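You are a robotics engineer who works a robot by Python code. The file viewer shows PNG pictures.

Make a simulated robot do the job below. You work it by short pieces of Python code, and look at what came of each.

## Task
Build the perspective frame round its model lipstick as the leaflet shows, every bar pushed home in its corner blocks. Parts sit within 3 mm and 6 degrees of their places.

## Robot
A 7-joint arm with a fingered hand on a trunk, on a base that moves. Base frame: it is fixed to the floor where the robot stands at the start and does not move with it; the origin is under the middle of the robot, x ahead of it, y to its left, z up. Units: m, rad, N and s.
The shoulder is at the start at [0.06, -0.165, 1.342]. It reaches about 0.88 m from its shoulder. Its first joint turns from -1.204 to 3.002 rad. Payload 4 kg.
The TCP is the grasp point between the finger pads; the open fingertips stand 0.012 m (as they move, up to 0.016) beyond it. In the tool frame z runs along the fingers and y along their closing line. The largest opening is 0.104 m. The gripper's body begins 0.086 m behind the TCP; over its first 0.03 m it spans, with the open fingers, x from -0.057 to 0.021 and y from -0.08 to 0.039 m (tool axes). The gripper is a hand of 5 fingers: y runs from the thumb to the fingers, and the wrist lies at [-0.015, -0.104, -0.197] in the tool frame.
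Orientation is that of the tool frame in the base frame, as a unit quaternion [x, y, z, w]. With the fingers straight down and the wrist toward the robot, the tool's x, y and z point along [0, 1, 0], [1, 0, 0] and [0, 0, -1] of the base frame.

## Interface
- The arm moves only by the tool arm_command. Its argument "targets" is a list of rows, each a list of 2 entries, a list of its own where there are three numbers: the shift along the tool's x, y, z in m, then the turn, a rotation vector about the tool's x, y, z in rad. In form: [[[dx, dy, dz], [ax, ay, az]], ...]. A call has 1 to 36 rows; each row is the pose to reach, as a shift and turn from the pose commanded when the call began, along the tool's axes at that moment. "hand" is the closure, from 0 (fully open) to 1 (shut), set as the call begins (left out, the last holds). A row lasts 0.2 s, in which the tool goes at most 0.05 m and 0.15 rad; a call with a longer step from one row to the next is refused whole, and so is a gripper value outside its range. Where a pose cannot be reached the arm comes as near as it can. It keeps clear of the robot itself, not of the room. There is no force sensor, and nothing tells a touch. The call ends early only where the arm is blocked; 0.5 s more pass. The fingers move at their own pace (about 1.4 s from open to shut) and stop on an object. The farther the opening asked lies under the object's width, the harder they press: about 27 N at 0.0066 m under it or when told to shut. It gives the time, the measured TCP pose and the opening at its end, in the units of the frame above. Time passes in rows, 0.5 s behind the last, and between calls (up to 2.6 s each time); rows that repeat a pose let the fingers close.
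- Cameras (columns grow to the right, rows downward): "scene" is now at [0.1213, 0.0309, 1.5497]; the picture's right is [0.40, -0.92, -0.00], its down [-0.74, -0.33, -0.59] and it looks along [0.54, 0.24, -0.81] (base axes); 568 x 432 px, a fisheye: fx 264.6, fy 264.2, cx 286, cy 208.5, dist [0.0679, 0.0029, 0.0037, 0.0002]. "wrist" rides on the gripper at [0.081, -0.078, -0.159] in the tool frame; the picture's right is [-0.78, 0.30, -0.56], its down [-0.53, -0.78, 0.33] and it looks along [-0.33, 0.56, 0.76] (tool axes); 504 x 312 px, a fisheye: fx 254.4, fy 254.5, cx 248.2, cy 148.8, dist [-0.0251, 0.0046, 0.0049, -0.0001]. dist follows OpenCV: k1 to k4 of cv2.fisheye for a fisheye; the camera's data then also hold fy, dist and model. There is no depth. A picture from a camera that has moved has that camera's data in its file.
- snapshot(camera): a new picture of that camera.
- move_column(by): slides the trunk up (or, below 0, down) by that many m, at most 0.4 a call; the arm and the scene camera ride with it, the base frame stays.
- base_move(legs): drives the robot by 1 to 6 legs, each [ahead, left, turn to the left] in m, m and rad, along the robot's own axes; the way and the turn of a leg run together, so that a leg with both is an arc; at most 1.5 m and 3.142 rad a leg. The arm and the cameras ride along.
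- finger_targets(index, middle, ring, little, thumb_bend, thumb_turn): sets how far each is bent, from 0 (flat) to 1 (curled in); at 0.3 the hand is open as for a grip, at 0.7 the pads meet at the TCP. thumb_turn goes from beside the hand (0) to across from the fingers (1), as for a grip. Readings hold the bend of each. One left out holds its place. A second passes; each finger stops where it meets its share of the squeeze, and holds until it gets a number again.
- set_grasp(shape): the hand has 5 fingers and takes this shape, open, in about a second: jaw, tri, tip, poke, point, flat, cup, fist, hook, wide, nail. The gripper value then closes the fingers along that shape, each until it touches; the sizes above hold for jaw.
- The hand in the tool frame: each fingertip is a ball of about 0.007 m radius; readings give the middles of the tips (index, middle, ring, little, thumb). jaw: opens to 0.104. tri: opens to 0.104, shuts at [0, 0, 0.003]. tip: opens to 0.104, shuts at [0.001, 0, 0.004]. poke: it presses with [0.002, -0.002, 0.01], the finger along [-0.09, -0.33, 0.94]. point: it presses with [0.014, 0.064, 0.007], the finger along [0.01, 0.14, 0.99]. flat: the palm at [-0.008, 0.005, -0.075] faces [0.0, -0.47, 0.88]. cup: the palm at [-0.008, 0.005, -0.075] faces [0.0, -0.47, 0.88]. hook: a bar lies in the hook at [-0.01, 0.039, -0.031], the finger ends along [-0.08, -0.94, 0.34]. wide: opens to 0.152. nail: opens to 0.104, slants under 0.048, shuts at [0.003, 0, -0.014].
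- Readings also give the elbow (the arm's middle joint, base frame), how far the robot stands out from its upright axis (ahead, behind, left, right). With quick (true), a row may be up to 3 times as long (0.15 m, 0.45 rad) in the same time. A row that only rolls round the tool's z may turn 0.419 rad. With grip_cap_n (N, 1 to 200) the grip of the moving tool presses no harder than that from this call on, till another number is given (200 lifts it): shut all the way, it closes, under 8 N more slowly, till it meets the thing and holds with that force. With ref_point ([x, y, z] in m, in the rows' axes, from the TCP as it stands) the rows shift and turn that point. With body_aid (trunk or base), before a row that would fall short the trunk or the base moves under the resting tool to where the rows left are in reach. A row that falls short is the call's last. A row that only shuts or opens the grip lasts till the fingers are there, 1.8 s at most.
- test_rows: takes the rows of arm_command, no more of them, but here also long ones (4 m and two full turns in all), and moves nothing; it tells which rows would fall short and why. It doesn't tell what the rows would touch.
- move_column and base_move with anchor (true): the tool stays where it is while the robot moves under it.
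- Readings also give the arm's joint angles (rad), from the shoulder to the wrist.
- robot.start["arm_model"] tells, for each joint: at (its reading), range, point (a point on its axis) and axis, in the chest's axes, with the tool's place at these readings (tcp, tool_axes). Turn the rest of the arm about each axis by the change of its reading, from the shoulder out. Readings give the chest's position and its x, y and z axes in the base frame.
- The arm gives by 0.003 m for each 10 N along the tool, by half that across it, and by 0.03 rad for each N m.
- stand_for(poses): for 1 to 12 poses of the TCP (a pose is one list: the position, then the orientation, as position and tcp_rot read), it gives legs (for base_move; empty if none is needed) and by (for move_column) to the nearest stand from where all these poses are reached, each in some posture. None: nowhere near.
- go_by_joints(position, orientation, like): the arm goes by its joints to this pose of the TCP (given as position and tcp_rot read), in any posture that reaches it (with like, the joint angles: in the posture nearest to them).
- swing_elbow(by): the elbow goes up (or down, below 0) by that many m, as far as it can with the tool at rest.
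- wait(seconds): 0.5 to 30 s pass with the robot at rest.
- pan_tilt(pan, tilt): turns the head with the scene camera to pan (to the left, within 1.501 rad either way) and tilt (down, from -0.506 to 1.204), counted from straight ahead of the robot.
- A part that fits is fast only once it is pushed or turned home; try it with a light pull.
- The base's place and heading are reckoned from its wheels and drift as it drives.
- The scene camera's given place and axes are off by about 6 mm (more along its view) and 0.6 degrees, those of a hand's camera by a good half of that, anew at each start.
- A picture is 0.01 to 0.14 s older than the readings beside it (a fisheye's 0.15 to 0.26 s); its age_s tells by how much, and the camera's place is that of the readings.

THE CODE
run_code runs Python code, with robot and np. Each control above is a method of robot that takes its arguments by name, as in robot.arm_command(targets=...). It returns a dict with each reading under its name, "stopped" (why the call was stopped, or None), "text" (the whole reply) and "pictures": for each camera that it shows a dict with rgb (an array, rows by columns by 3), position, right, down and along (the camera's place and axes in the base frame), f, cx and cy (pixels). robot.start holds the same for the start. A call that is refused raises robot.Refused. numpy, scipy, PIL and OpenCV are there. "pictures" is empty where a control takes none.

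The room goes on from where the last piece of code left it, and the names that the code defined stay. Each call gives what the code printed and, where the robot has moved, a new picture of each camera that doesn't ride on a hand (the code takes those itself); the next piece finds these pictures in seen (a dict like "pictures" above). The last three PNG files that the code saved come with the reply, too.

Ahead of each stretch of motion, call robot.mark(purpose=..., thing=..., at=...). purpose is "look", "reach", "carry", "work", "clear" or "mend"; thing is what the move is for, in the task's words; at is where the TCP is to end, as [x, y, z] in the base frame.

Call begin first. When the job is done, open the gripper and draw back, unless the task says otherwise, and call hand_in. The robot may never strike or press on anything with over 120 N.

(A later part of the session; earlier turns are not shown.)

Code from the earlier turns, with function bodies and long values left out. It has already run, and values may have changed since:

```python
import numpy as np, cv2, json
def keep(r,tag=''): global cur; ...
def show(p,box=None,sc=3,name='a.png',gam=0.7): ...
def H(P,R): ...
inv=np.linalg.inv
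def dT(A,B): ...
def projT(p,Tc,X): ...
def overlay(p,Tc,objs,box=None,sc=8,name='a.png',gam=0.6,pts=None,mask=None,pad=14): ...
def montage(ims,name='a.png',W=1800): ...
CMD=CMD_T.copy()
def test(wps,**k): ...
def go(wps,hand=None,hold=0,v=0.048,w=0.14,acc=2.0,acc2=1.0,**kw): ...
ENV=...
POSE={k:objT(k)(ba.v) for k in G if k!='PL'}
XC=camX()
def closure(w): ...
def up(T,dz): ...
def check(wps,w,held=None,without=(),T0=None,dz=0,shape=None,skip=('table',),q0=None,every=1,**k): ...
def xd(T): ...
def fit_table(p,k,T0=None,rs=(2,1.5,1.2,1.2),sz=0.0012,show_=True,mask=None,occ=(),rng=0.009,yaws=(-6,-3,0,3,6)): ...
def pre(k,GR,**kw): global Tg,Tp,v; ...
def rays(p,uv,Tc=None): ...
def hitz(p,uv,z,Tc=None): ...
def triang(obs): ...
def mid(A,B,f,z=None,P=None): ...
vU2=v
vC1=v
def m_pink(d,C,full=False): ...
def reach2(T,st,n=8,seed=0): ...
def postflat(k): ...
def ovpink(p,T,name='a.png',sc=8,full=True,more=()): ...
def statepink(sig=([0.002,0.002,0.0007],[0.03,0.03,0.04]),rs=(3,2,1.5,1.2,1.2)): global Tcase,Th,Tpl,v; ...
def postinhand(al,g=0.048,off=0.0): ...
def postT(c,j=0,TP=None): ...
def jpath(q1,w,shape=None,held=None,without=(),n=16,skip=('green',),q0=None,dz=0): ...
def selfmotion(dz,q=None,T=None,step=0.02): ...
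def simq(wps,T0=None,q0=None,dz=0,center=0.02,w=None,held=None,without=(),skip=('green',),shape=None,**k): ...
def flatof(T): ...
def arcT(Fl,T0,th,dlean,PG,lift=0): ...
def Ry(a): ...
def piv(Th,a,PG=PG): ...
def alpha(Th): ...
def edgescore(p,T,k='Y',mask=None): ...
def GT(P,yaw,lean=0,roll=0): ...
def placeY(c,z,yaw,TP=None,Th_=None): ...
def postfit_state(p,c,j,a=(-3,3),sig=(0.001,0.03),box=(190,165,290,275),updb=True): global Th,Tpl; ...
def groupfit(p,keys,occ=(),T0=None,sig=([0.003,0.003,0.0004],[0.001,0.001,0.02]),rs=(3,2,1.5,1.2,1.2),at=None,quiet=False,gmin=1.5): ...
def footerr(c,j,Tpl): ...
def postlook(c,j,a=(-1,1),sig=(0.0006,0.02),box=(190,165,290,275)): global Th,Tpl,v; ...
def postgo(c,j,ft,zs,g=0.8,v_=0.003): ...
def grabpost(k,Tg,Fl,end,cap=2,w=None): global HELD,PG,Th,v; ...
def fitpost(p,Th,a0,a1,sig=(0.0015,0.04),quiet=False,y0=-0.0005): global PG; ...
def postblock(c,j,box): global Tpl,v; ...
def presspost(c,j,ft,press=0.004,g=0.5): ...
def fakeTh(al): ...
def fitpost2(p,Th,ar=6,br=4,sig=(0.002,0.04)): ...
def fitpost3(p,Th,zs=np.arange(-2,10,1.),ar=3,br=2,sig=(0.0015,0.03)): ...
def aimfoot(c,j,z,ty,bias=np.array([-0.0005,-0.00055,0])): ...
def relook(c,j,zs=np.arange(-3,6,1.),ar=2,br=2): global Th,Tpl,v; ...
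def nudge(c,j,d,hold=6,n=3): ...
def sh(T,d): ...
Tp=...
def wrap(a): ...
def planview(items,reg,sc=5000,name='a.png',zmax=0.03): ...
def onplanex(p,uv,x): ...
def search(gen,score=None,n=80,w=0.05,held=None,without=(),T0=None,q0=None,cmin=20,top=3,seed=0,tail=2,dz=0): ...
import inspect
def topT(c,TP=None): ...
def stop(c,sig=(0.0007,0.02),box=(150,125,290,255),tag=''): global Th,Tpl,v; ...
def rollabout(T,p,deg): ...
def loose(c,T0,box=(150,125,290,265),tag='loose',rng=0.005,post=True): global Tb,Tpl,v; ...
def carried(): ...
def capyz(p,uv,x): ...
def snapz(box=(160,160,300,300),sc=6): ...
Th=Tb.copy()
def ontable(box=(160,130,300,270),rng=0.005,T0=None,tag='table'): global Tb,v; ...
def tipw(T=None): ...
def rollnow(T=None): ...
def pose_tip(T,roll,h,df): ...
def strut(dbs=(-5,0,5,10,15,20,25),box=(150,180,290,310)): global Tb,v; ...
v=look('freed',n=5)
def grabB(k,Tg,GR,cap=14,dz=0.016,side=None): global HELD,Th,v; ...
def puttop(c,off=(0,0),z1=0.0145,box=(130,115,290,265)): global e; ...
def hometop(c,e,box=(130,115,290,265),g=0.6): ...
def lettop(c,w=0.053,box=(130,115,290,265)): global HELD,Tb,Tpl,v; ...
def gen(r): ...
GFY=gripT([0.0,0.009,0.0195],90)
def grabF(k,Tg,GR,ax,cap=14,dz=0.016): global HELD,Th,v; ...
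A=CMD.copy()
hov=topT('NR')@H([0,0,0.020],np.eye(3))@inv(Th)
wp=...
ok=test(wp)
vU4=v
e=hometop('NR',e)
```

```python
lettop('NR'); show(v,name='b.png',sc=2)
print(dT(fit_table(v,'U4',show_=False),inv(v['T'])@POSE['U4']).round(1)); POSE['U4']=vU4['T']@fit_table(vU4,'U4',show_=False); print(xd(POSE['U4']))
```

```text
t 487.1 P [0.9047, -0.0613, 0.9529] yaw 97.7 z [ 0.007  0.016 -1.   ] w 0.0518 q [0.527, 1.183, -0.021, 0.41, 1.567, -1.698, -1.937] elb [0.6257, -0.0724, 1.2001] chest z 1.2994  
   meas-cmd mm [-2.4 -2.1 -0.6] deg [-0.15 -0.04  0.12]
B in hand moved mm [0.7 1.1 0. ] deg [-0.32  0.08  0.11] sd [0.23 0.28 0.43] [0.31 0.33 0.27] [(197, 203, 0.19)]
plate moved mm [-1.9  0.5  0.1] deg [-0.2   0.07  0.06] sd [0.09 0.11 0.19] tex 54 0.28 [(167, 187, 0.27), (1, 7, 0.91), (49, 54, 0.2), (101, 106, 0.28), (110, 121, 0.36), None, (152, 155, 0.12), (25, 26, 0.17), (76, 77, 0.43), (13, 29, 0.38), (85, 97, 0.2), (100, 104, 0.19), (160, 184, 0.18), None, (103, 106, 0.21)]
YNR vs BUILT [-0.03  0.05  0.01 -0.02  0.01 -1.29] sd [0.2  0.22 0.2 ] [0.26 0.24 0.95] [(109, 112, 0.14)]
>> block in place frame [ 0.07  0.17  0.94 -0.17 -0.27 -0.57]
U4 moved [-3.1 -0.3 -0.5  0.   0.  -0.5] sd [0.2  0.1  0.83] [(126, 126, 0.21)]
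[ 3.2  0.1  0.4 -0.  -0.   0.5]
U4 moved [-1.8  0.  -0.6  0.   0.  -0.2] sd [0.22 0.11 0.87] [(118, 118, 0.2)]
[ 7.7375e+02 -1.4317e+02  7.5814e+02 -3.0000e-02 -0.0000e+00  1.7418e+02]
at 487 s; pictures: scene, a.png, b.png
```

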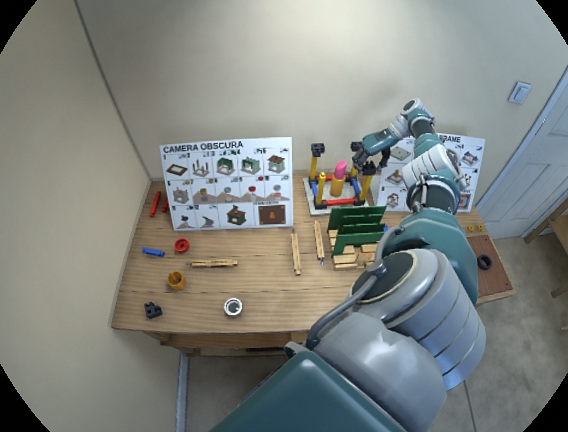

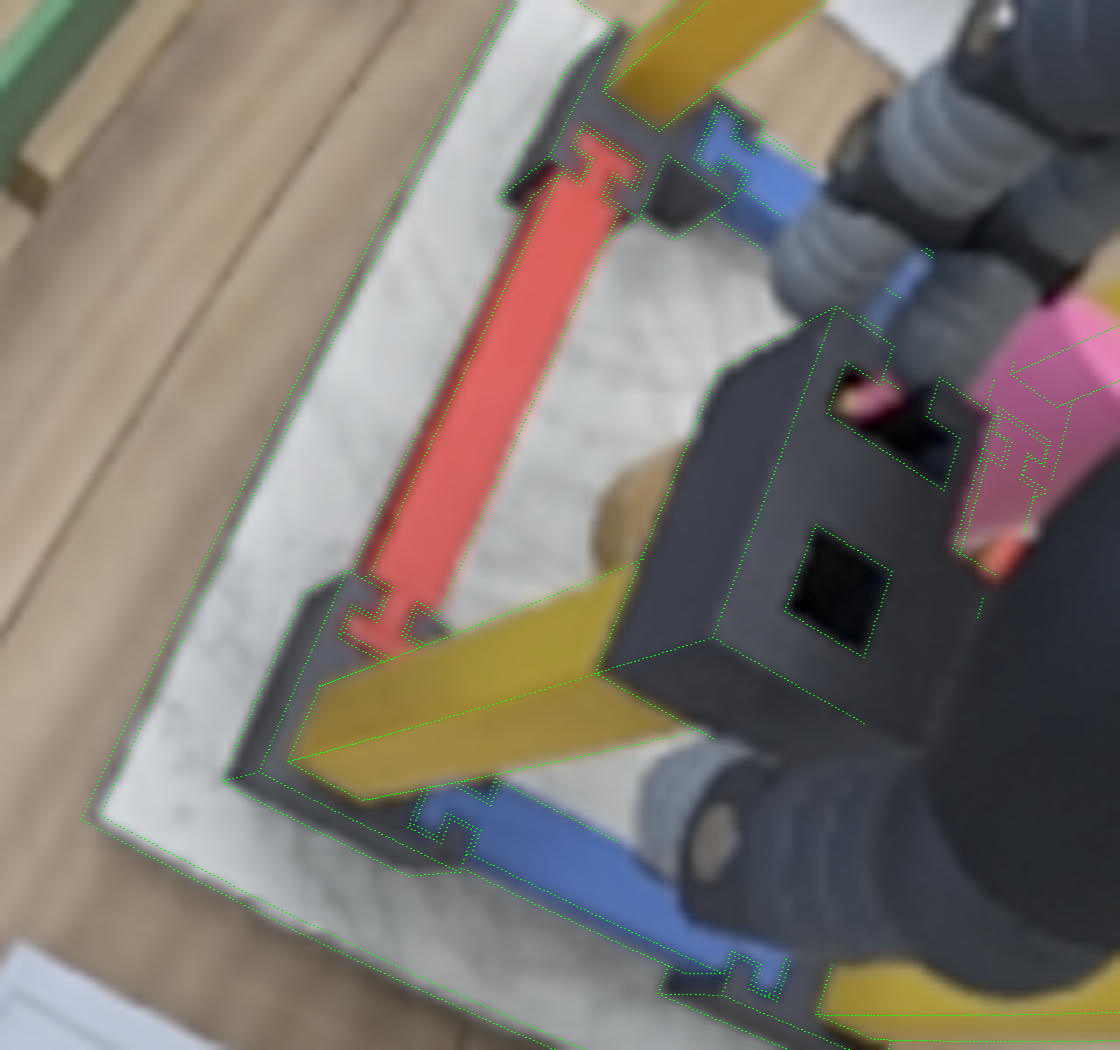

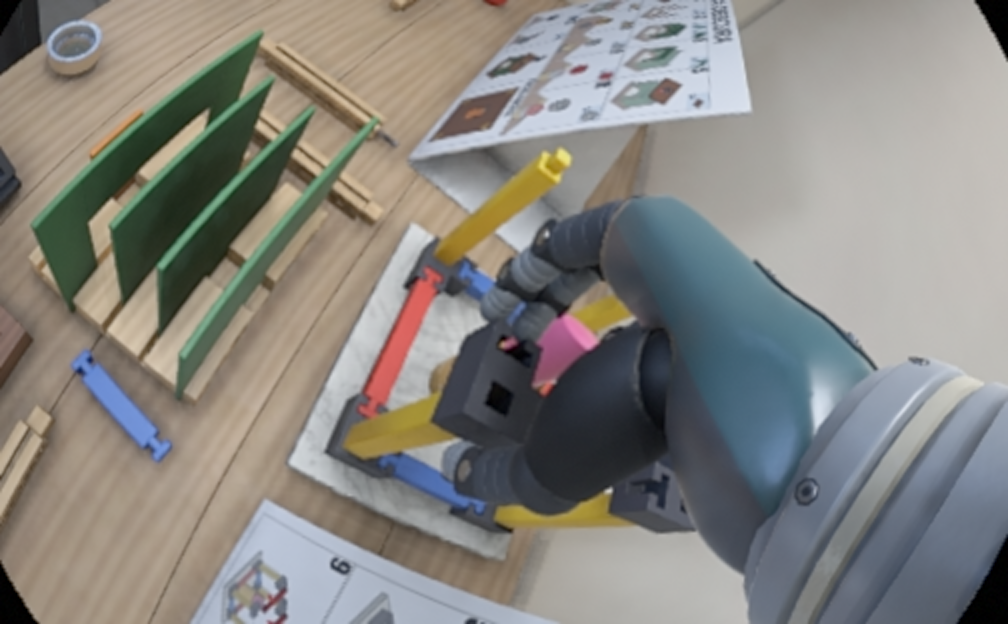

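```python
GR=GFY; Tg=POSE['B2']@GR; T2=up(Tg,0.03); A=CMD.copy()
T1=up(A,0.036); T1[:3,3]+=[-0.002,0.001,0]
wp=[(T1,0.02),mid(A,T2,0.12,P=[0.80,0.03,0.99]),mid(A,T2,0.4,P=[0.68,0.22,0.95]),mid(A,T2,0.9,P=[T2[0,3]+0.02,0.52,0.865]),(up(T2,0.012),0.04),(T2,0.015)]
robot.mark(purpose='reach',thing='last top corner block',at=Tg[:3,3].tolist())
check(wp,0.058); Q,E,M,C=simq(wp,center=0); print(M.round(2),Q[-1].round(2))
if test(wp) and M.min()>0.1:
    go(wp,hand=closure(0.058),hold=1)
    Tg=pre('B2',GR); POSE['B2']=v['T']@Tp; vB2=v
```

```text
0:5 BTNRa/tip | 1:6 BTNRa/tip | 2:13 BTNRa/tip | 3:25 BTNRa/tip | 4:50 BTNRb/tip | 5:74 YNLb/tip | 6:78 YNLb/curled | 7:72 green/tip | 8:76 green/tip | 9:99 green/tip | 10:130 green/tip | 11:157 wp1/tip | 12:138 wp1/tip | 13:127 wp1/tip | 14:109 lensA/tip | 15:96 orange/tip | 16:74 orange/tip | 17:59 orange/tip | 18:48 orange/tip | 19:40 B2b/tip | 20:26 B2b/tip | 21:20 B2a/tip | 22:18 B2a/tip | joint margin 0.25 [ 0.32 -0.14 -0.74  1.36 -0.46 -1.39  1.11]
[0.31 0.3  0.33 0.42 0.5  0.57 0.55 0.53 0.53 0.42 0.34 0.28 0.26 0.27
 0.32 0.4  0.5  0.49 0.39 0.3  0.25 0.23 0.23] [ 0.3  -0.17 -0.7   1.36 -0.49 -1.37  1.08]
23 rows: ok
t 492.5 P [0.487, 0.5985, 0.8055] yaw 25.9 z [-0.002 -0.003 -1.   ] w 0.0579 q [0.431, -0.033, -0.935, 1.367, -0.29, -1.45, 1.264] elb [0.4352, 0.2186, 0.9976] chest z 1.3008  
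   meas-cmd mm [-3.1  0.3 -2.5] deg [-0.18  0.16  0.07]
B2 moved [ 1.2  0.6 -1.7 -0.   0.1  0.4] sd [0.26 0.12 0.42] [(224, 228, 0.14)]
to go [  4.5   0.7 -28.9   0.2  -0.1   0.3]
at 492 s; pictures: scene, a.png, b.png
```

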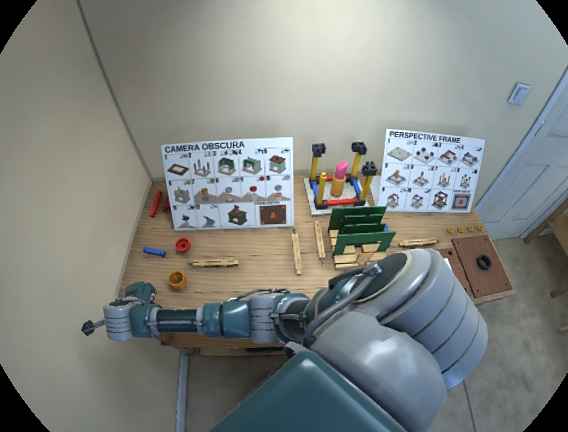

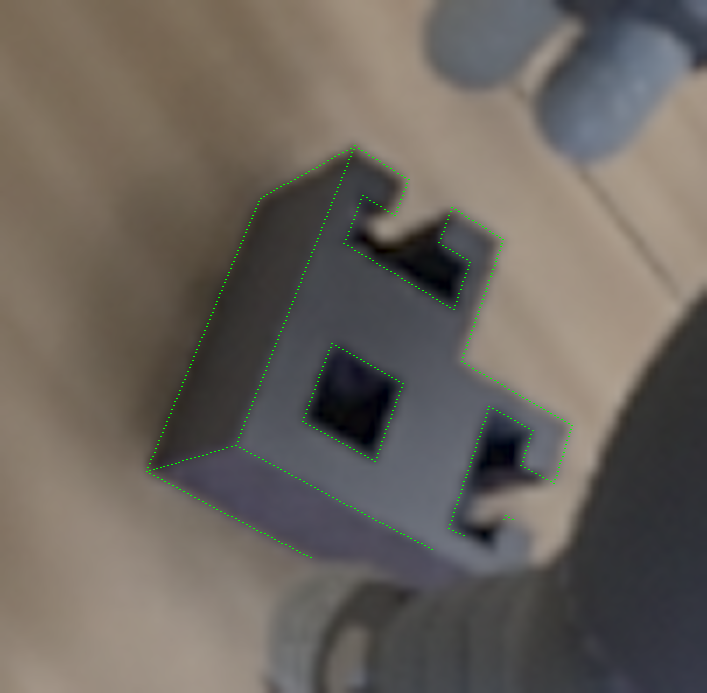

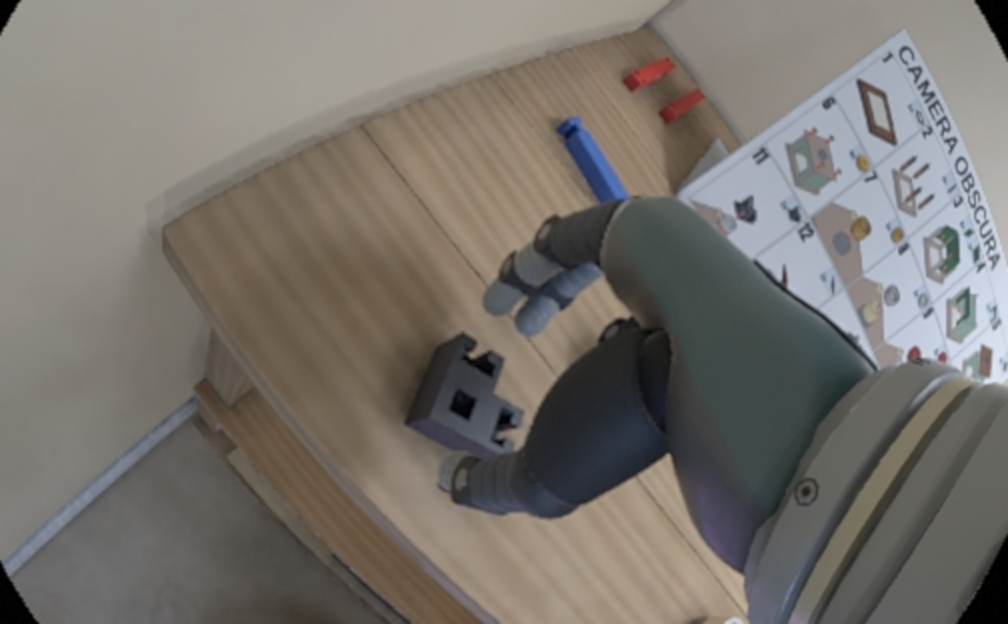

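```python
r=grabF('B2',Tg,GR,0); vB2g=v
```

```text
6 rows: ok
t 494.0 P [0.4907, 0.5984, 0.7776] yaw 25.9 z [-0.004 -0.002 -1.   ] w 0.0579 q [0.435, -0.031, -0.955, 1.278, -0.288, -1.372, 1.306] elb [0.4352, 0.2186, 0.9976] chest z 1.2998  
   meas-cmd mm [-3.9 -0.5 -1.5] deg [-0.27  0.34 -0.25]
tips before closing [[-8.2, 44.2, 16.2], [9.1, 43.4, 16.7], [-0.2, -29.2, 18.4]]
t 495.7 P [0.4911, 0.5983, 0.778] yaw 25.9 z [-0.001 -0.002 -1.   ] w 0.035 q [0.435, -0.033, -0.955, 1.279, -0.288, -1.374, 1.306] elb [0.4352, 0.2186, 0.9976] chest z 1.2999  
   meas-cmd mm [-3.5 -0.6 -1.1] deg [-0.24  0.18 -0.25]
[[0.009, 0.0253, 0.0042], [-0.009, 0.0247, 0.0039], [-0.0241, -0.0072, -0.06], [-0.0363, -0.0078, -0.0659], [0.0002, -0.027, 0.003]]
B2 moved [ 0.7  0.3 -0.2  0.   0.   0.2] sd [0.32 0.14 0.43] [(181, 192, 0.23)]
grip vs plan [ 0.02  0.76  1.14 -0.12  0.13 -0.57] tips [[-8.7, 33.6, 16.4], [9.3, 32.8, 16.7], [-0.5, -18.8, 17.7]]
at 496 s; pictures: scene, a.png
```

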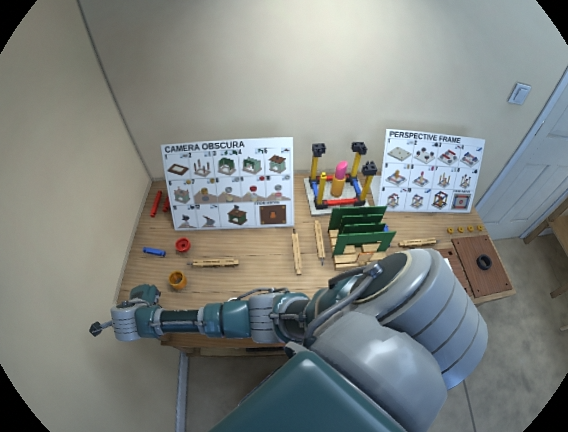

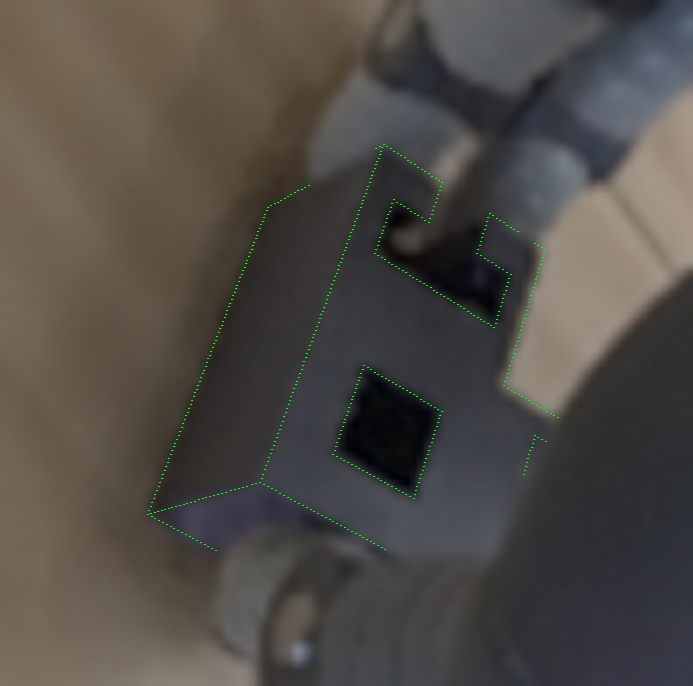

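```python
A=CMD.copy(); hov=topT('NL')@H([0,0,0.020],np.eye(3))@inv(Th)
wp=[up(A,0.05),mid(A,hov,0.3,P=[0.58,0.45,0.88]),mid(A,hov,0.8,P=[0.77,0.16,0.975]),mid(A,hov,0.97,P=[0.86,0.09,0.982]),(up(hov,0.007),0.03),(hov,0.006)]
ok=test(wp); check(wp,0.04,held=('B',Th)); Q,E,M,C=simq(wp,center=0); print(M.round(2))
robot.mark(purpose='carry',thing='last top corner block to the near-left post',at=(topT('NL')@inv(Th))[:3,3].tolist())
if ok and M.min()>0.1:
    go(wp,hold=1); print(cur['fingertips']); e=stop('NL',sig=(0.001,0.03),box=(130,115,290,265)); show(v,name='b.png',sc=2)
```

```text
21 rows: ok
0:35 orange/curled | 1:40 orange/curled | 2:47 orange/tip | 3:37 orange/held | 4:42 orange/held | 5:60 orange/held | 6:91 orange/held | 7:101 wp1/held | 8:111 wp1/held | 9:124 wp1/held | 10:146 CO/finger | 11:132 CO/finger | 12:119 CO/finger | 13:100 green/held | 14:76 YNLb/tip | 15:41 YNLb/tip | 16:19 YNLb/held | 17:15 YNLb/held | 18:11 YNLb/held | 19:8 YNLb/held | 20:8 YNLb/held | joint margin 0.29 [-0.35  1.17  0.33  1.69  0.77 -1.08  0.75]
[0.38 0.4  0.45 0.43 0.39 0.36 0.35 0.35 0.37 0.33 0.3  0.29 0.31 0.35
 0.43 0.54 0.59 0.65 0.69 0.7  0.7 ]
t 500.8 P [0.8948, 0.091, 0.9702] yaw 6.8 z [-0.004 -0.007 -1.   ] w 0.0346 q [-0.356, 1.208, 0.3, 1.709, 0.768, -1.07, 0.81] elb [0.5564, -0.1488, 1.1868] chest z 1.3016  
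   meas-cmd mm [-2.4  0.6 -1. ] deg [-0.28  0.12 -0.16]
[[0.009, 0.0239, 0.0042], [-0.009, 0.0247, 0.0039], [-0.0251, -0.004, -0.0654], [-0.0374, -0.0059, -0.0701], [0.0002, -0.027, 0.003]]
B in hand moved mm [ 0.2 -0.7 -0.3] deg [-1.02 -0.25 -0.07] sd [0.24 0.27 0.44] [0.35 0.34 0.3 ] [(176, 185, 0.17)]
plate moved mm [-1.3  1.9  0.7] deg [0.02 0.09 0.08] sd [0.09 0.1  0.18] tex 27 0.25 [(192, 194, 0.14), (100, 110, 0.41), (4, 6, 0.39), (101, 111, 0.49), (45, 52, 0.3), (38, 43, 0.3), (126, 126, 0.14), (100, 103, 0.24), None, (113, 123, 0.22), None, (88, 107, 0.16), (100, 111, 0.23), (108, 112, 0.15), None, (103, 112, 0.17)]
YNL vs BUILT [ 0.26  0.14  0.04 -0.05  0.28  0.1 ] sd [0.12 0.11 0.19] [0.11 0.12 0.87] [(114, 122, 0.16)]
>> block in its place frame [ 0.37 -1.66 17.95 -1.21 -0.51 -0.34]  by arm [-1.4  -2.81 18.75]  post top [0.57 0.2  0.01]
at 501 s; pictures: scene, a.png, b.png
```

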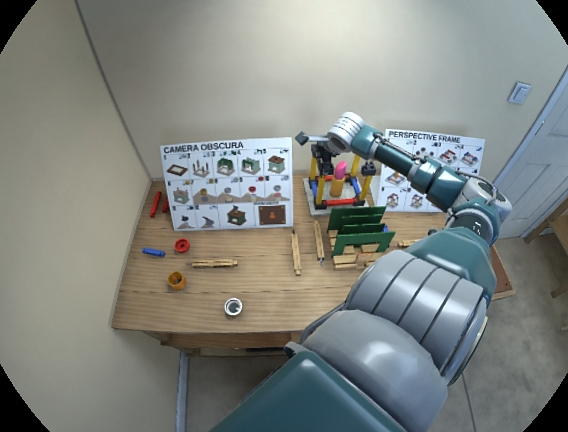

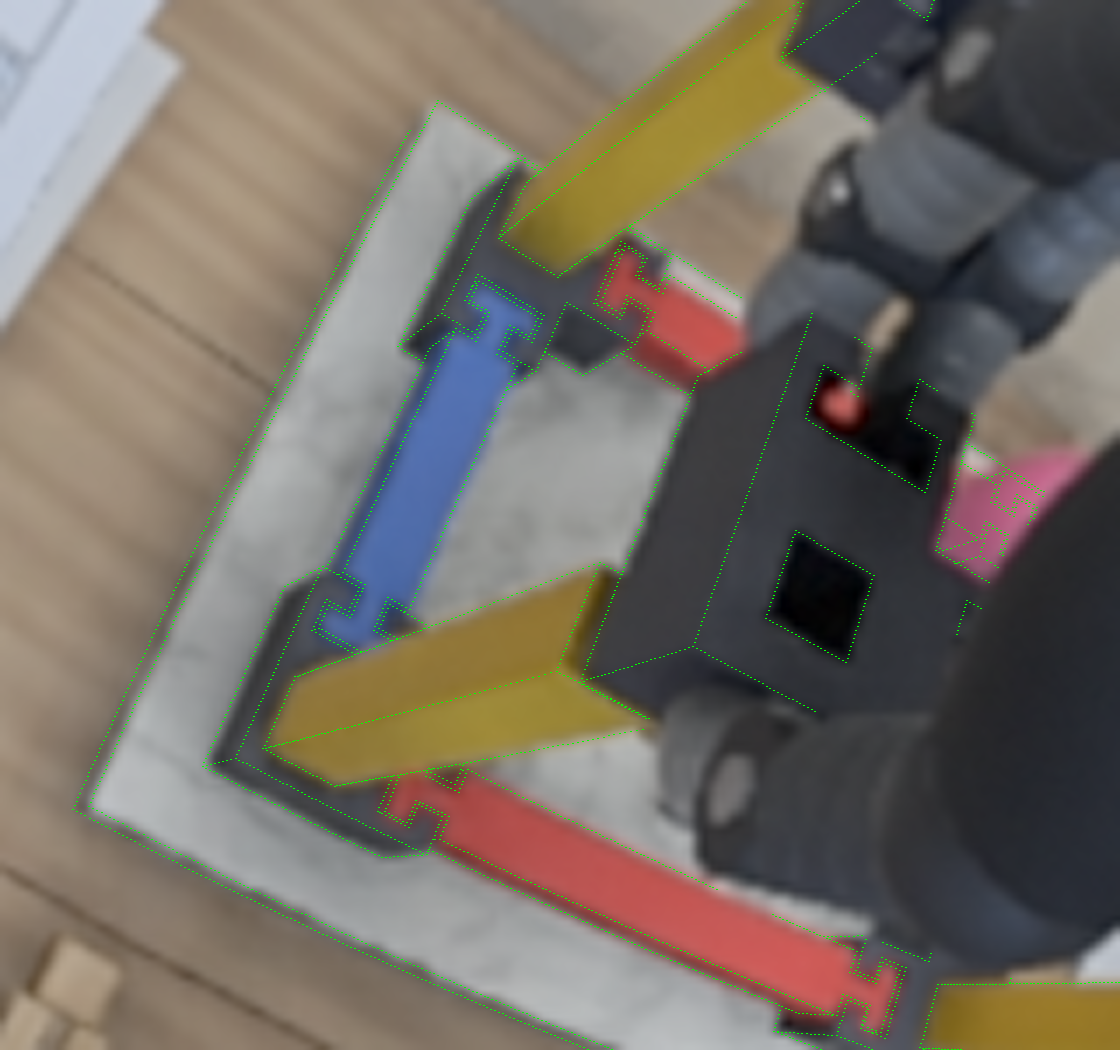

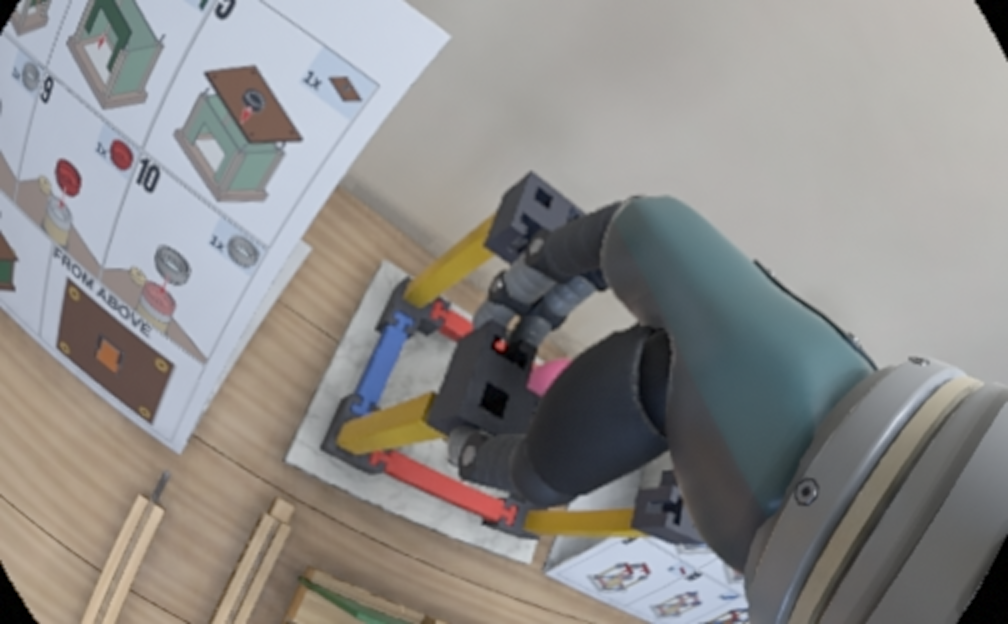

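```python
print(puttop('NL',(0.2,0.15)))
```

```text
t 501.7 P [0.8962, 0.0915, 0.9681] yaw 7.3 z [ 0.013  0.002 -1.   ] w 0.0346 q [-0.37, 1.19, 0.316, 1.714, 0.75, -1.045, 0.803] elb [0.5508, -0.1499, 1.1793] chest z 1.3016  
   meas-cmd mm [-2.4  0.9  0.2] deg [-0.4   0.3  -0.01]
B in hand moved mm [-0.1 -0.1  0.1] deg [-0.19  0.06 -0.13] sd [0.21 0.24 0.37] [0.33 0.33 0.28] [(178, 186, 0.18)]
plate moved mm [1.2 0.6 0.7] deg [ 0.03 -0.18  0.06] sd [0.1  0.1  0.19] tex 18 0.25 [(194, 195, 0.15), (100, 110, 0.39), (1, 1, 0.58), (99, 112, 0.36), (51, 56, 0.32), (31, 35, 0.25), (131, 132, 0.15), (102, 103, 0.25), None, (113, 124, 0.27), None, (96, 122, 0.21), (92, 101, 0.21), (99, 106, 0.18), None, (95, 103, 0.25)]
YNL vs BUILT [ 0.29  0.1   0.04 -0.07  0.35  0.14] sd [0.13 0.14 0.19] [0.18 0.12 1.02] [(110, 113, 0.16)]
>> block in its place frame [-0.87 -1.88 16.1  -0.5  -0.    0.09]  by arm [-1.35 -1.31 16.65]  post top [0.68 0.18 0.01]
not yet
False
at 502 s; pictures: scene, a.png
```

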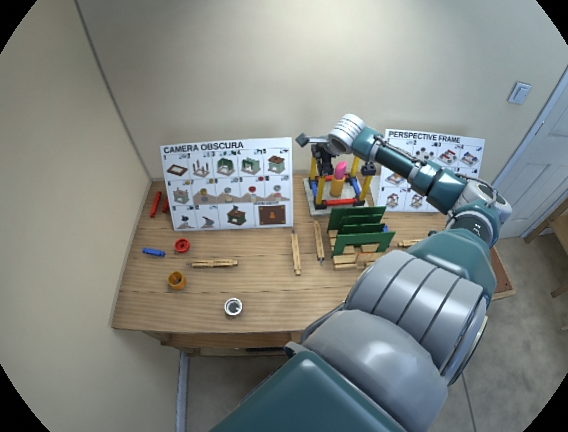

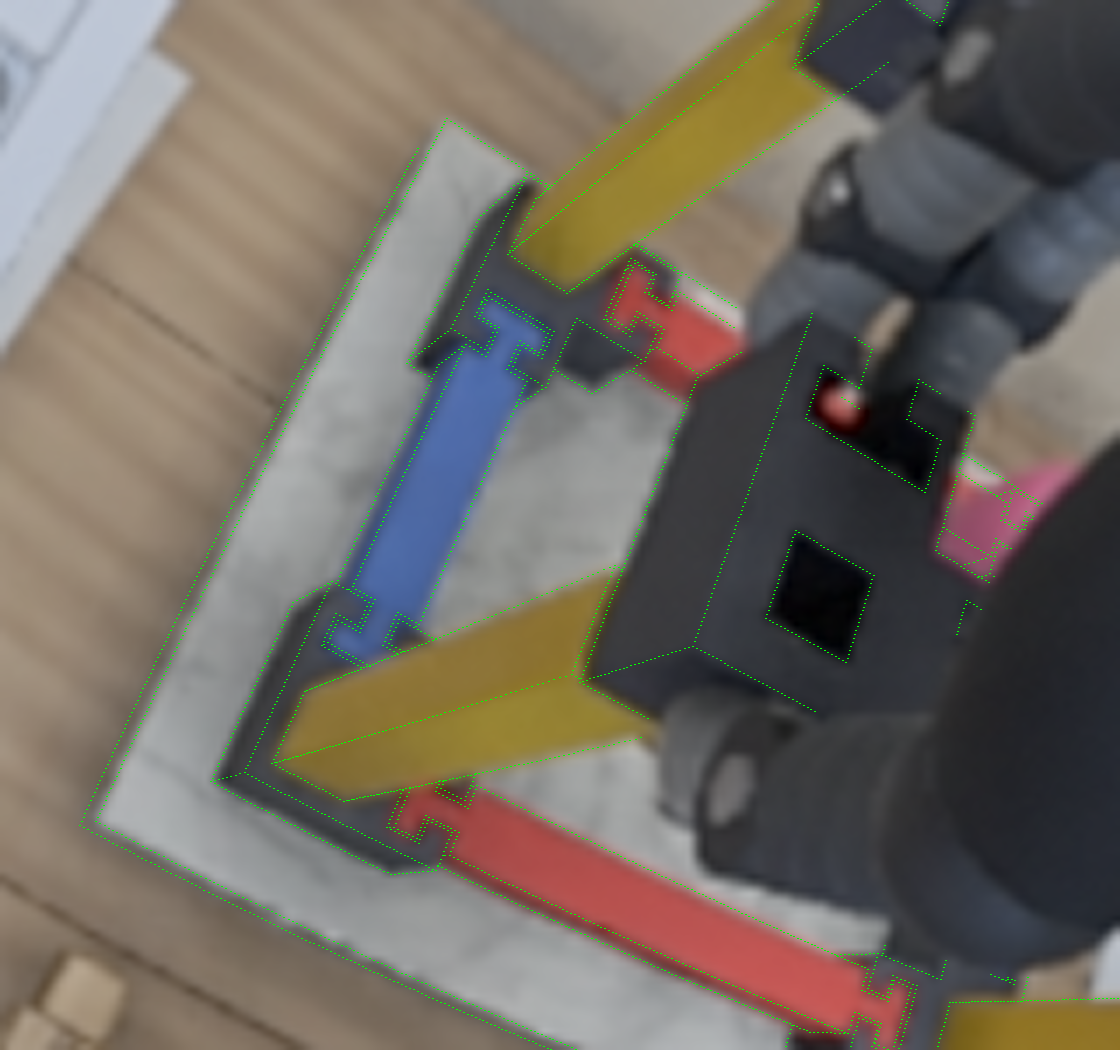

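```python
print(puttop('NL',(0.2,0.1),z1=0.0148))
```

```text
t 502.4 P [0.8987, 0.0906, 0.9664] yaw 7.3 z [ 0.024  0.003 -1.   ] w 0.0346 q [-0.365, 1.187, 0.309, 1.709, 0.74, -1.035, 0.805] elb [0.5511, -0.1516, 1.1805] chest z 1.3016  
   meas-cmd mm [-1.8  0.8 -0.3] deg [-0.43  0.16  0.07]
B in hand moved mm [-0.1 -0.2  0.3] deg [-0.08 -0.12  0.1 ] sd [0.2  0.24 0.37] [0.32 0.32 0.27] [(180, 189, 0.15)]
plate moved mm [ 0.5 -0.8  0.2] deg [0.02 0.   0.07] sd [0.1  0.1  0.19] tex 18 0.32 [(194, 194, 0.13), (98, 111, 0.38), (2, 2, 0.68), (93, 113, 0.4), (60, 65, 0.31), (33, 34, 0.26), (150, 152, 0.14), (104, 104, 0.18), None, (115, 127, 0.26), None, (105, 131, 0.22), (83, 101, 0.17), (99, 105, 0.19), None, (93, 103, 0.15)]
YNL vs BUILT [ 0.28  0.36  0.08 -0.38  0.33 -0.24] sd [0.12 0.12 0.19] [0.12 0.11 0.96] [(114, 122, 0.18)]
>> block in its place frame [-0.65  0.07 14.49  0.08 -0.14  0.15]  by arm [ 0.32  0.45 14.74]  post top [0.65 0.78 0.05]
t 503.6 P [0.8985, 0.0898, 0.9605] yaw 6.8 z [ 0.022  0.013 -1.   ] w 0.0346 q [-0.365, 1.175, 0.302, 1.698, 0.731, -1.023, 0.808] elb [0.5482, -0.1515, 1.178] chest z 1.3016  
   meas-cmd mm [-2.1  0.6  0.3] deg [ 0.    0.18 -0.26]
B in hand moved mm [ 0.1  0.1 -0.1] deg [-0.03  0.04 -0.06] sd [0.19 0.24 0.37] [0.33 0.31 0.27] [(183, 186, 0.17)]
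plate moved mm [-0.2  0.9  0.6] deg [0.03 0.03 0.09] sd [0.09 0.1  0.18] tex 30 0.29 [(197, 197, 0.14), (103, 113, 0.37), None, (90, 115, 0.32), (56, 62, 0.35), (31, 36, 0.28), (144, 146, 0.12), (104, 105, 0.3), None, (118, 131, 0.26), None, (112, 135, 0.23), (84, 103, 0.2), (114, 119, 0.18), None, (65, 78, 0.19)]
YNL vs BUILT [ 0.07  0.03  0.    0.06  0.06 -0.16] sd [0.11 0.12 0.19] [0.11 0.1  0.93] [(116, 124, 0.17)]
>> block in its place frame [ 1.2   1.09  7.99  0.09  0.35 -0.34]  by arm [0.52 0.81 8.68]  post top [ 0.13 -0.04 -0.03]
True
at 504 s; pictures: scene, a.png
```

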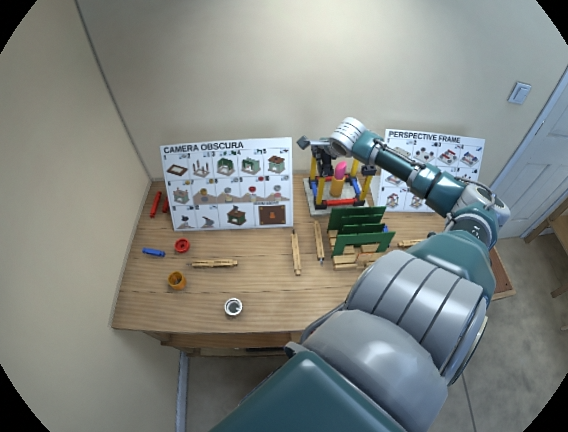

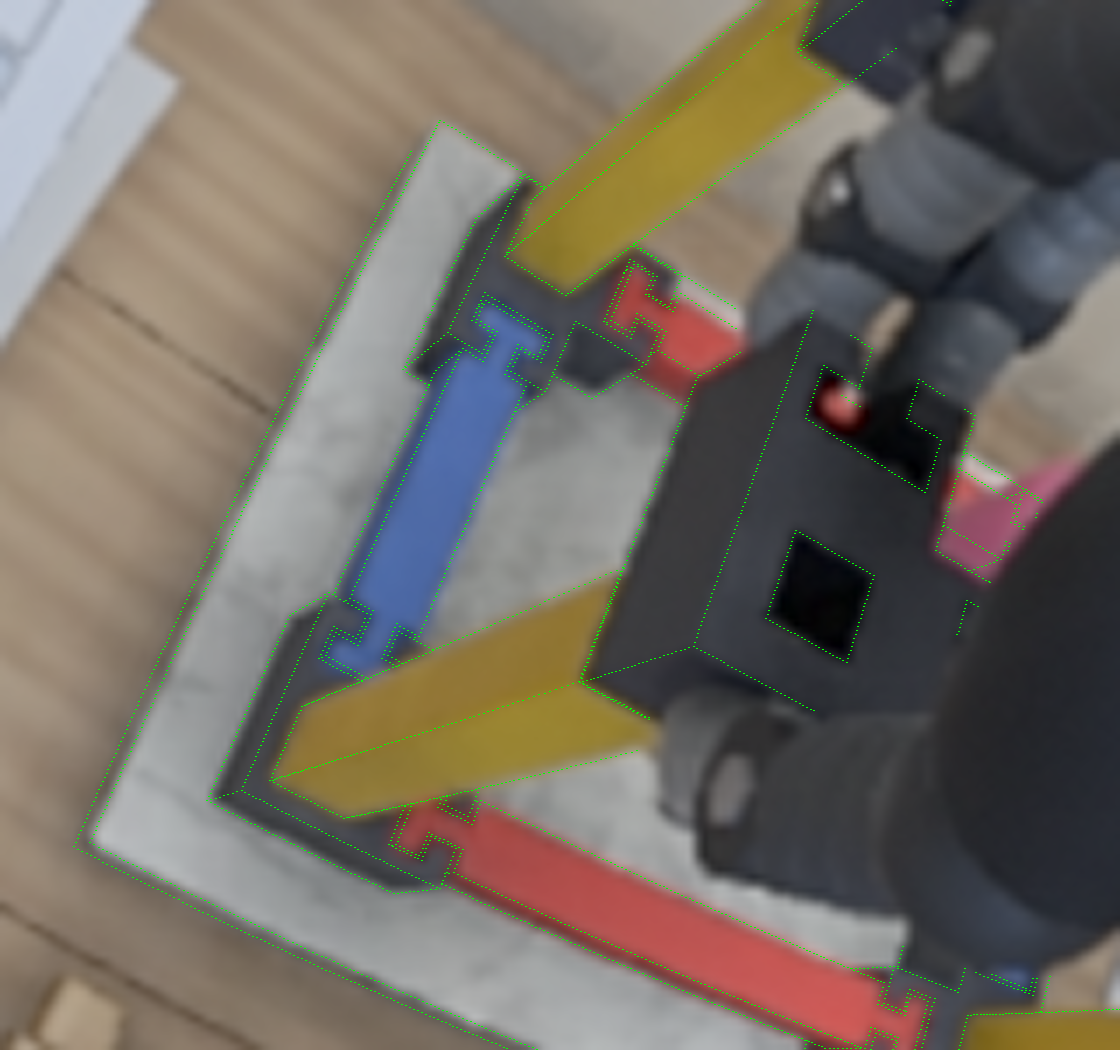

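```python
e=hometop('NL',e)
```

```text
t 504.7 P [0.8973, 0.0912, 0.9532] yaw 7.4 z [ 0.021  0.006 -1.   ] w 0.0346 q [-0.347, 1.171, 0.269, 1.689, 0.719, -1.011, 0.806] elb [0.5483, -0.1484, 1.1742] chest z 1.3018  
   meas-cmd mm [-2.6  1.2  3.2] deg [-0.2   0.21  0.1 ]
B in hand moved mm [ 0.1  0.1 -0.1] deg [-0.18  0.19  0.15] sd [0.22 0.29 0.44] [0.36 0.34 0.29] [(181, 184, 0.19)]
plate moved mm [-0.9  0.8  0.5] deg [0.1  0.05 0.08] sd [0.1  0.1  0.19] tex 18 0.28 [(197, 197, 0.14), (102, 114, 0.35), None, (99, 121, 0.31), (52, 61, 0.41), (31, 33, 0.36), (139, 141, 0.16), (106, 107, 0.3), None, (124, 131, 0.23), None, (123, 139, 0.14), (95, 101, 0.16), (109, 115, 0.15), None, (48, 55, 0.21)]
YNL vs BUILT [ 0.03  0.06  0.01  0.04 -0.    0.19] sd [0.21 0.21 0.2 ] [0.25 0.25 1.06] [(105, 106, 0.16)]
>> block in its place frame [ 0.15  0.39  0.06 -0.15  0.05  0.35]  by arm [-0.3  -0.5   0.79]  post top [ 0.03  0.01 -0.02]
at 505 s; pictures: scene, a.png
```

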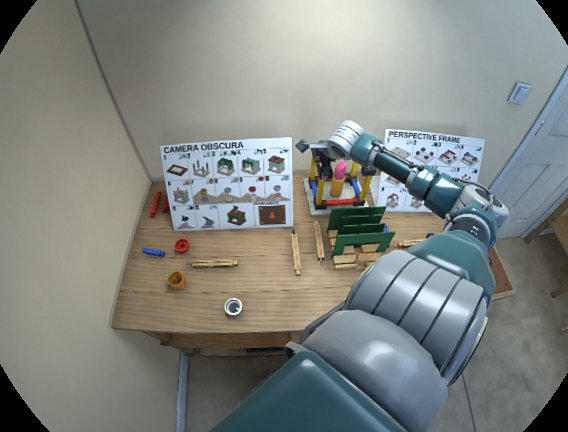

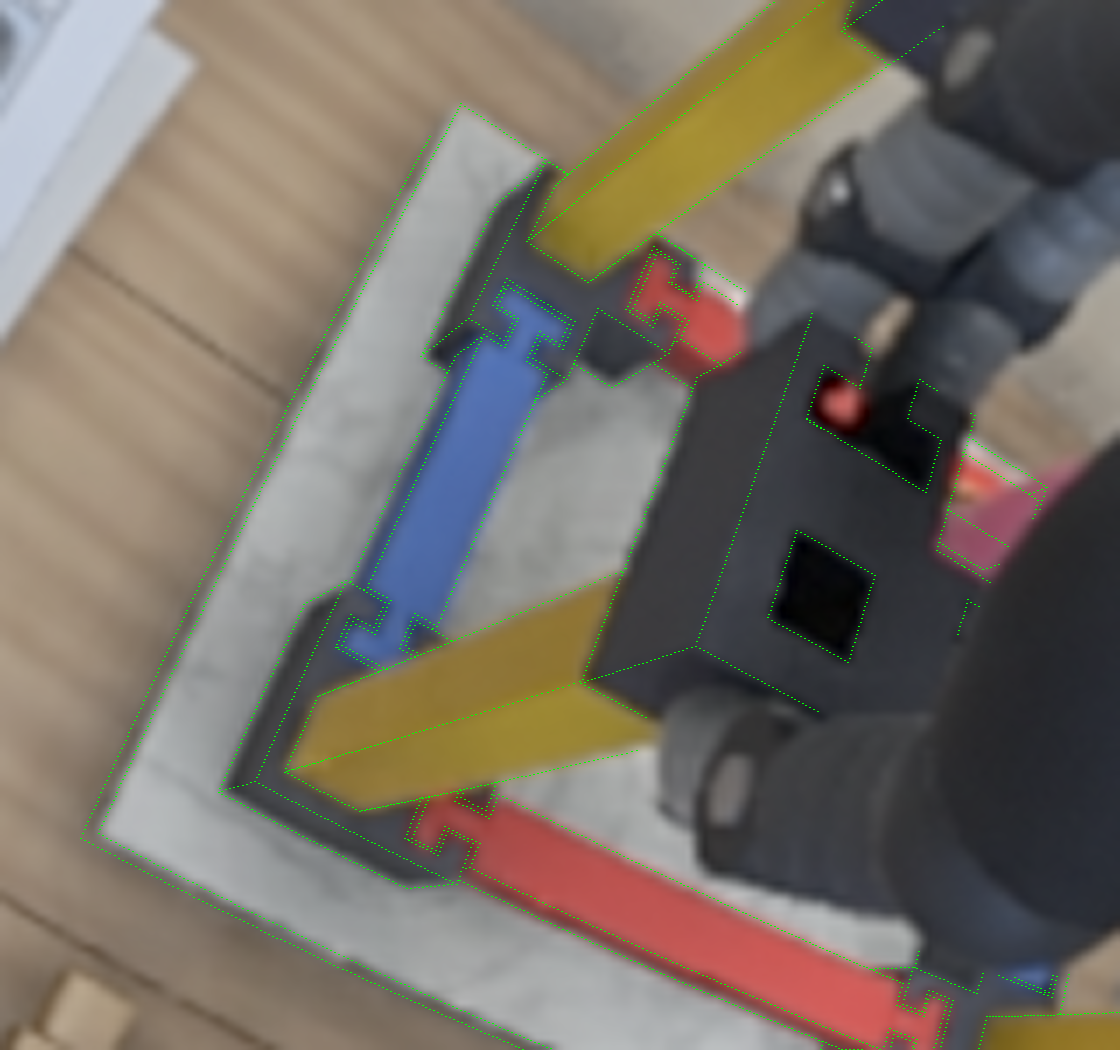

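```python
lettop('NL'); show(v,name='b.png',sc=2)
```

```text
t 505.8 P [0.8976, 0.091, 0.9531] yaw 7.4 z [ 0.018  0.003 -1.   ] w 0.0509 q [-0.349, 1.171, 0.271, 1.691, 0.721, -1.012, 0.806] elb [0.5483, -0.1484, 1.1742] chest z 1.3013  
   meas-cmd mm [-2.3  1.   0.6] deg [-0.37  0.36  0.1 ]
B in hand moved mm [0.  0.1 0.8] deg [-0.02  0.12  0.12] sd [0.23 0.29 0.44] [0.33 0.34 0.27] [(196, 210, 0.16)]
plate moved mm [-0.4  0.8  0.9] deg [0.08 0.05 0.14] sd [0.1  0.1  0.19] tex 22 0.31 [(202, 202, 0.11), (100, 114, 0.42), None, (95, 121, 0.36), (49, 56, 0.27), (37, 38, 0.4), (123, 124, 0.22), (107, 108, 0.19), None, (125, 131, 0.23), None, (107, 136, 0.22), (87, 104, 0.2), (110, 116, 0.15), None, (44, 53, 0.25)]
YNL vs BUILT [ 0.1  -0.01  0.   -0.04  0.27  0.3 ] sd [0.21 0.21 0.2 ] [0.25 0.25 1.15] [(107, 112, 0.2)]
>> block in place frame [ 0.49  0.23  0.42 -0.31  0.12  0.4 ]
at 506 s; pictures: scene, a.png, b.png
```

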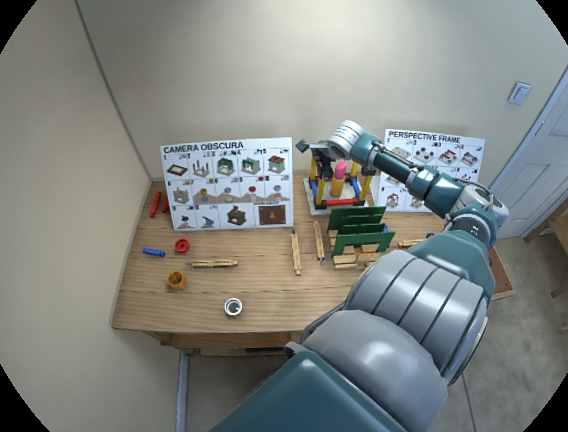

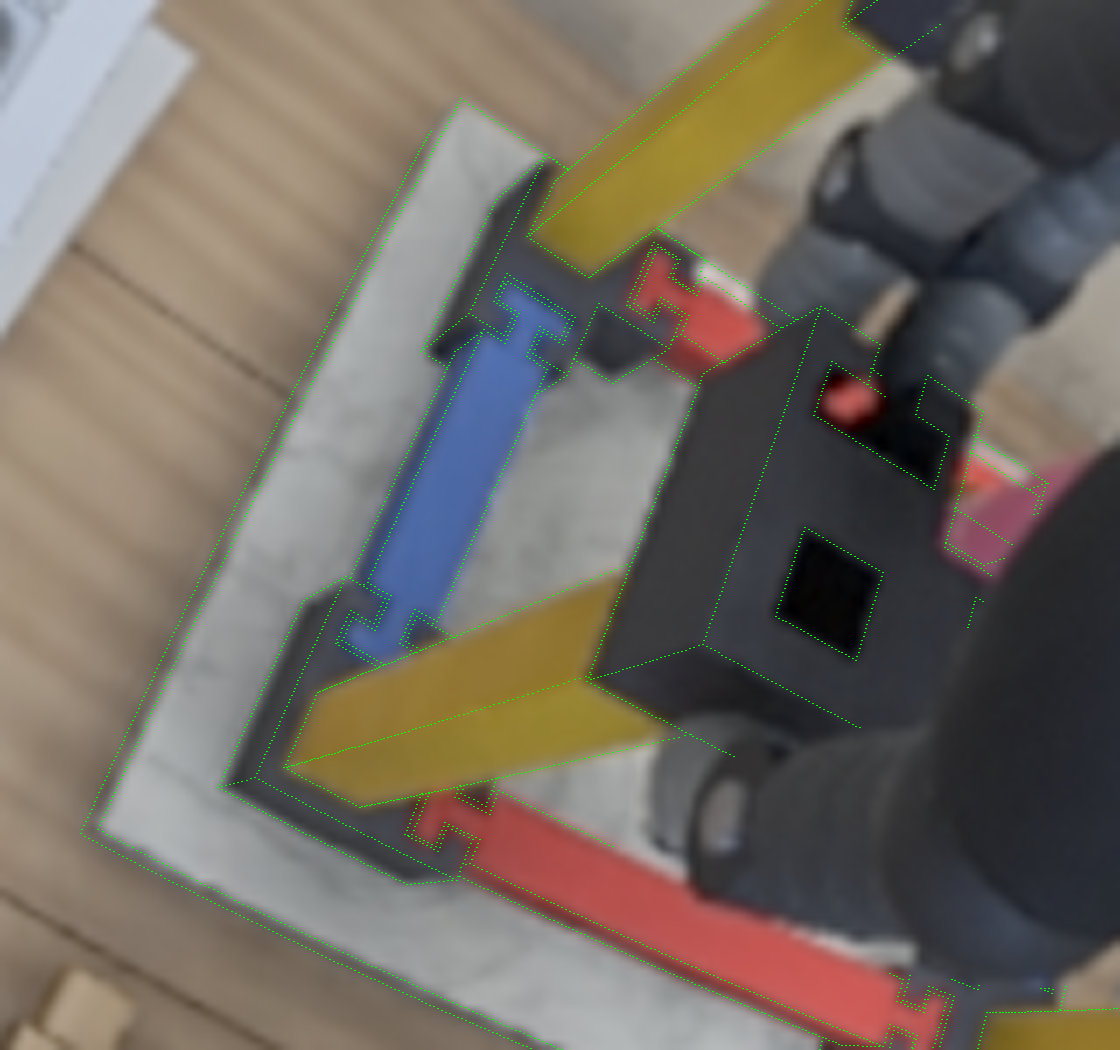

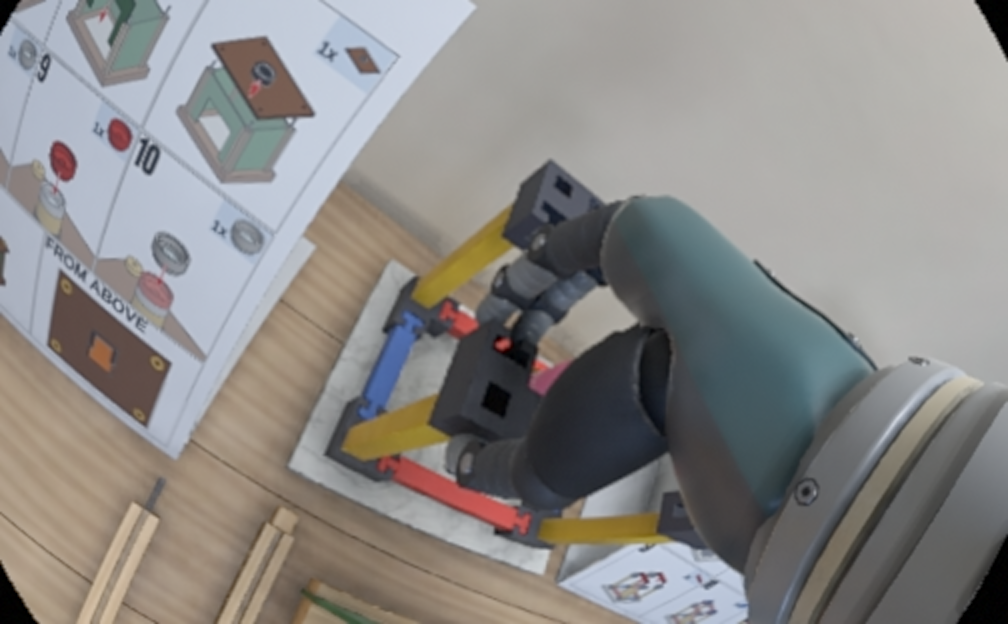

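```python
for k in ('CO','COprop','left','back','table'): print(k,xd(ENV[k][0]).round(1).tolist(),ENV[k][1])
for k in ('R3','R4','U1'): print(k,xd(POSE[k]).round(1).tolist())
for n in ('vB2','vB2g','vU2','vU2b','vC1','vC2','vB1'):
    p=globals()[n]; Tc=p['T']@XC; print(n,Tc[:3,3].round(3),projT(p,Tc,np.array([POSE['R3'][:3,3],POSE['R4'][:3,3]])).round(0).tolist())
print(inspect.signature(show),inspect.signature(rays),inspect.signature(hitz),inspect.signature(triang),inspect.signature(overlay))
montage([show(vB2,(290,0,470,120),5),show(vB2g,(290,0,470,120),5)],'a.png')
show(vU2,name='b.png',sc=2); show(vC1,name='c.png',sc=2)
```

```text
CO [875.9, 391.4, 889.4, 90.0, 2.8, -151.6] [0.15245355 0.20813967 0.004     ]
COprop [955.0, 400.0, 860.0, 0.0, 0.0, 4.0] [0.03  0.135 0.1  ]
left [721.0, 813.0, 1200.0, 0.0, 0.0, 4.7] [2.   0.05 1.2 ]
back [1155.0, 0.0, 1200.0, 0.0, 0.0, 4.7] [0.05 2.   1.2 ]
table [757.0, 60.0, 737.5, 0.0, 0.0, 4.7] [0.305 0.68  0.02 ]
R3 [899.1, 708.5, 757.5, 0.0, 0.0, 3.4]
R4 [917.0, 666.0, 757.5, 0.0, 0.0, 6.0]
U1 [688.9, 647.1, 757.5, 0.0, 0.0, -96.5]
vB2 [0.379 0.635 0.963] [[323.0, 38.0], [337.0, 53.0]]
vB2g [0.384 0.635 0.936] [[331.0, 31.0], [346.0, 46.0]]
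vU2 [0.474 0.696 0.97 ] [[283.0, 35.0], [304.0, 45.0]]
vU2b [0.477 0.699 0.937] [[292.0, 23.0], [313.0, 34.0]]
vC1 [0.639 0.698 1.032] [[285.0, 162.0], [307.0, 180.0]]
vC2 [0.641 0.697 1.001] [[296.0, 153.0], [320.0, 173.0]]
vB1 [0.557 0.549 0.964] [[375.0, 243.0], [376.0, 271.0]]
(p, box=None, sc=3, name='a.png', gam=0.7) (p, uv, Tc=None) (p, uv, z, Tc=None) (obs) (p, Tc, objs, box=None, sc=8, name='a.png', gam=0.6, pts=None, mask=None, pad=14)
at 506 s; pictures: a.png, b.png, c.png
```

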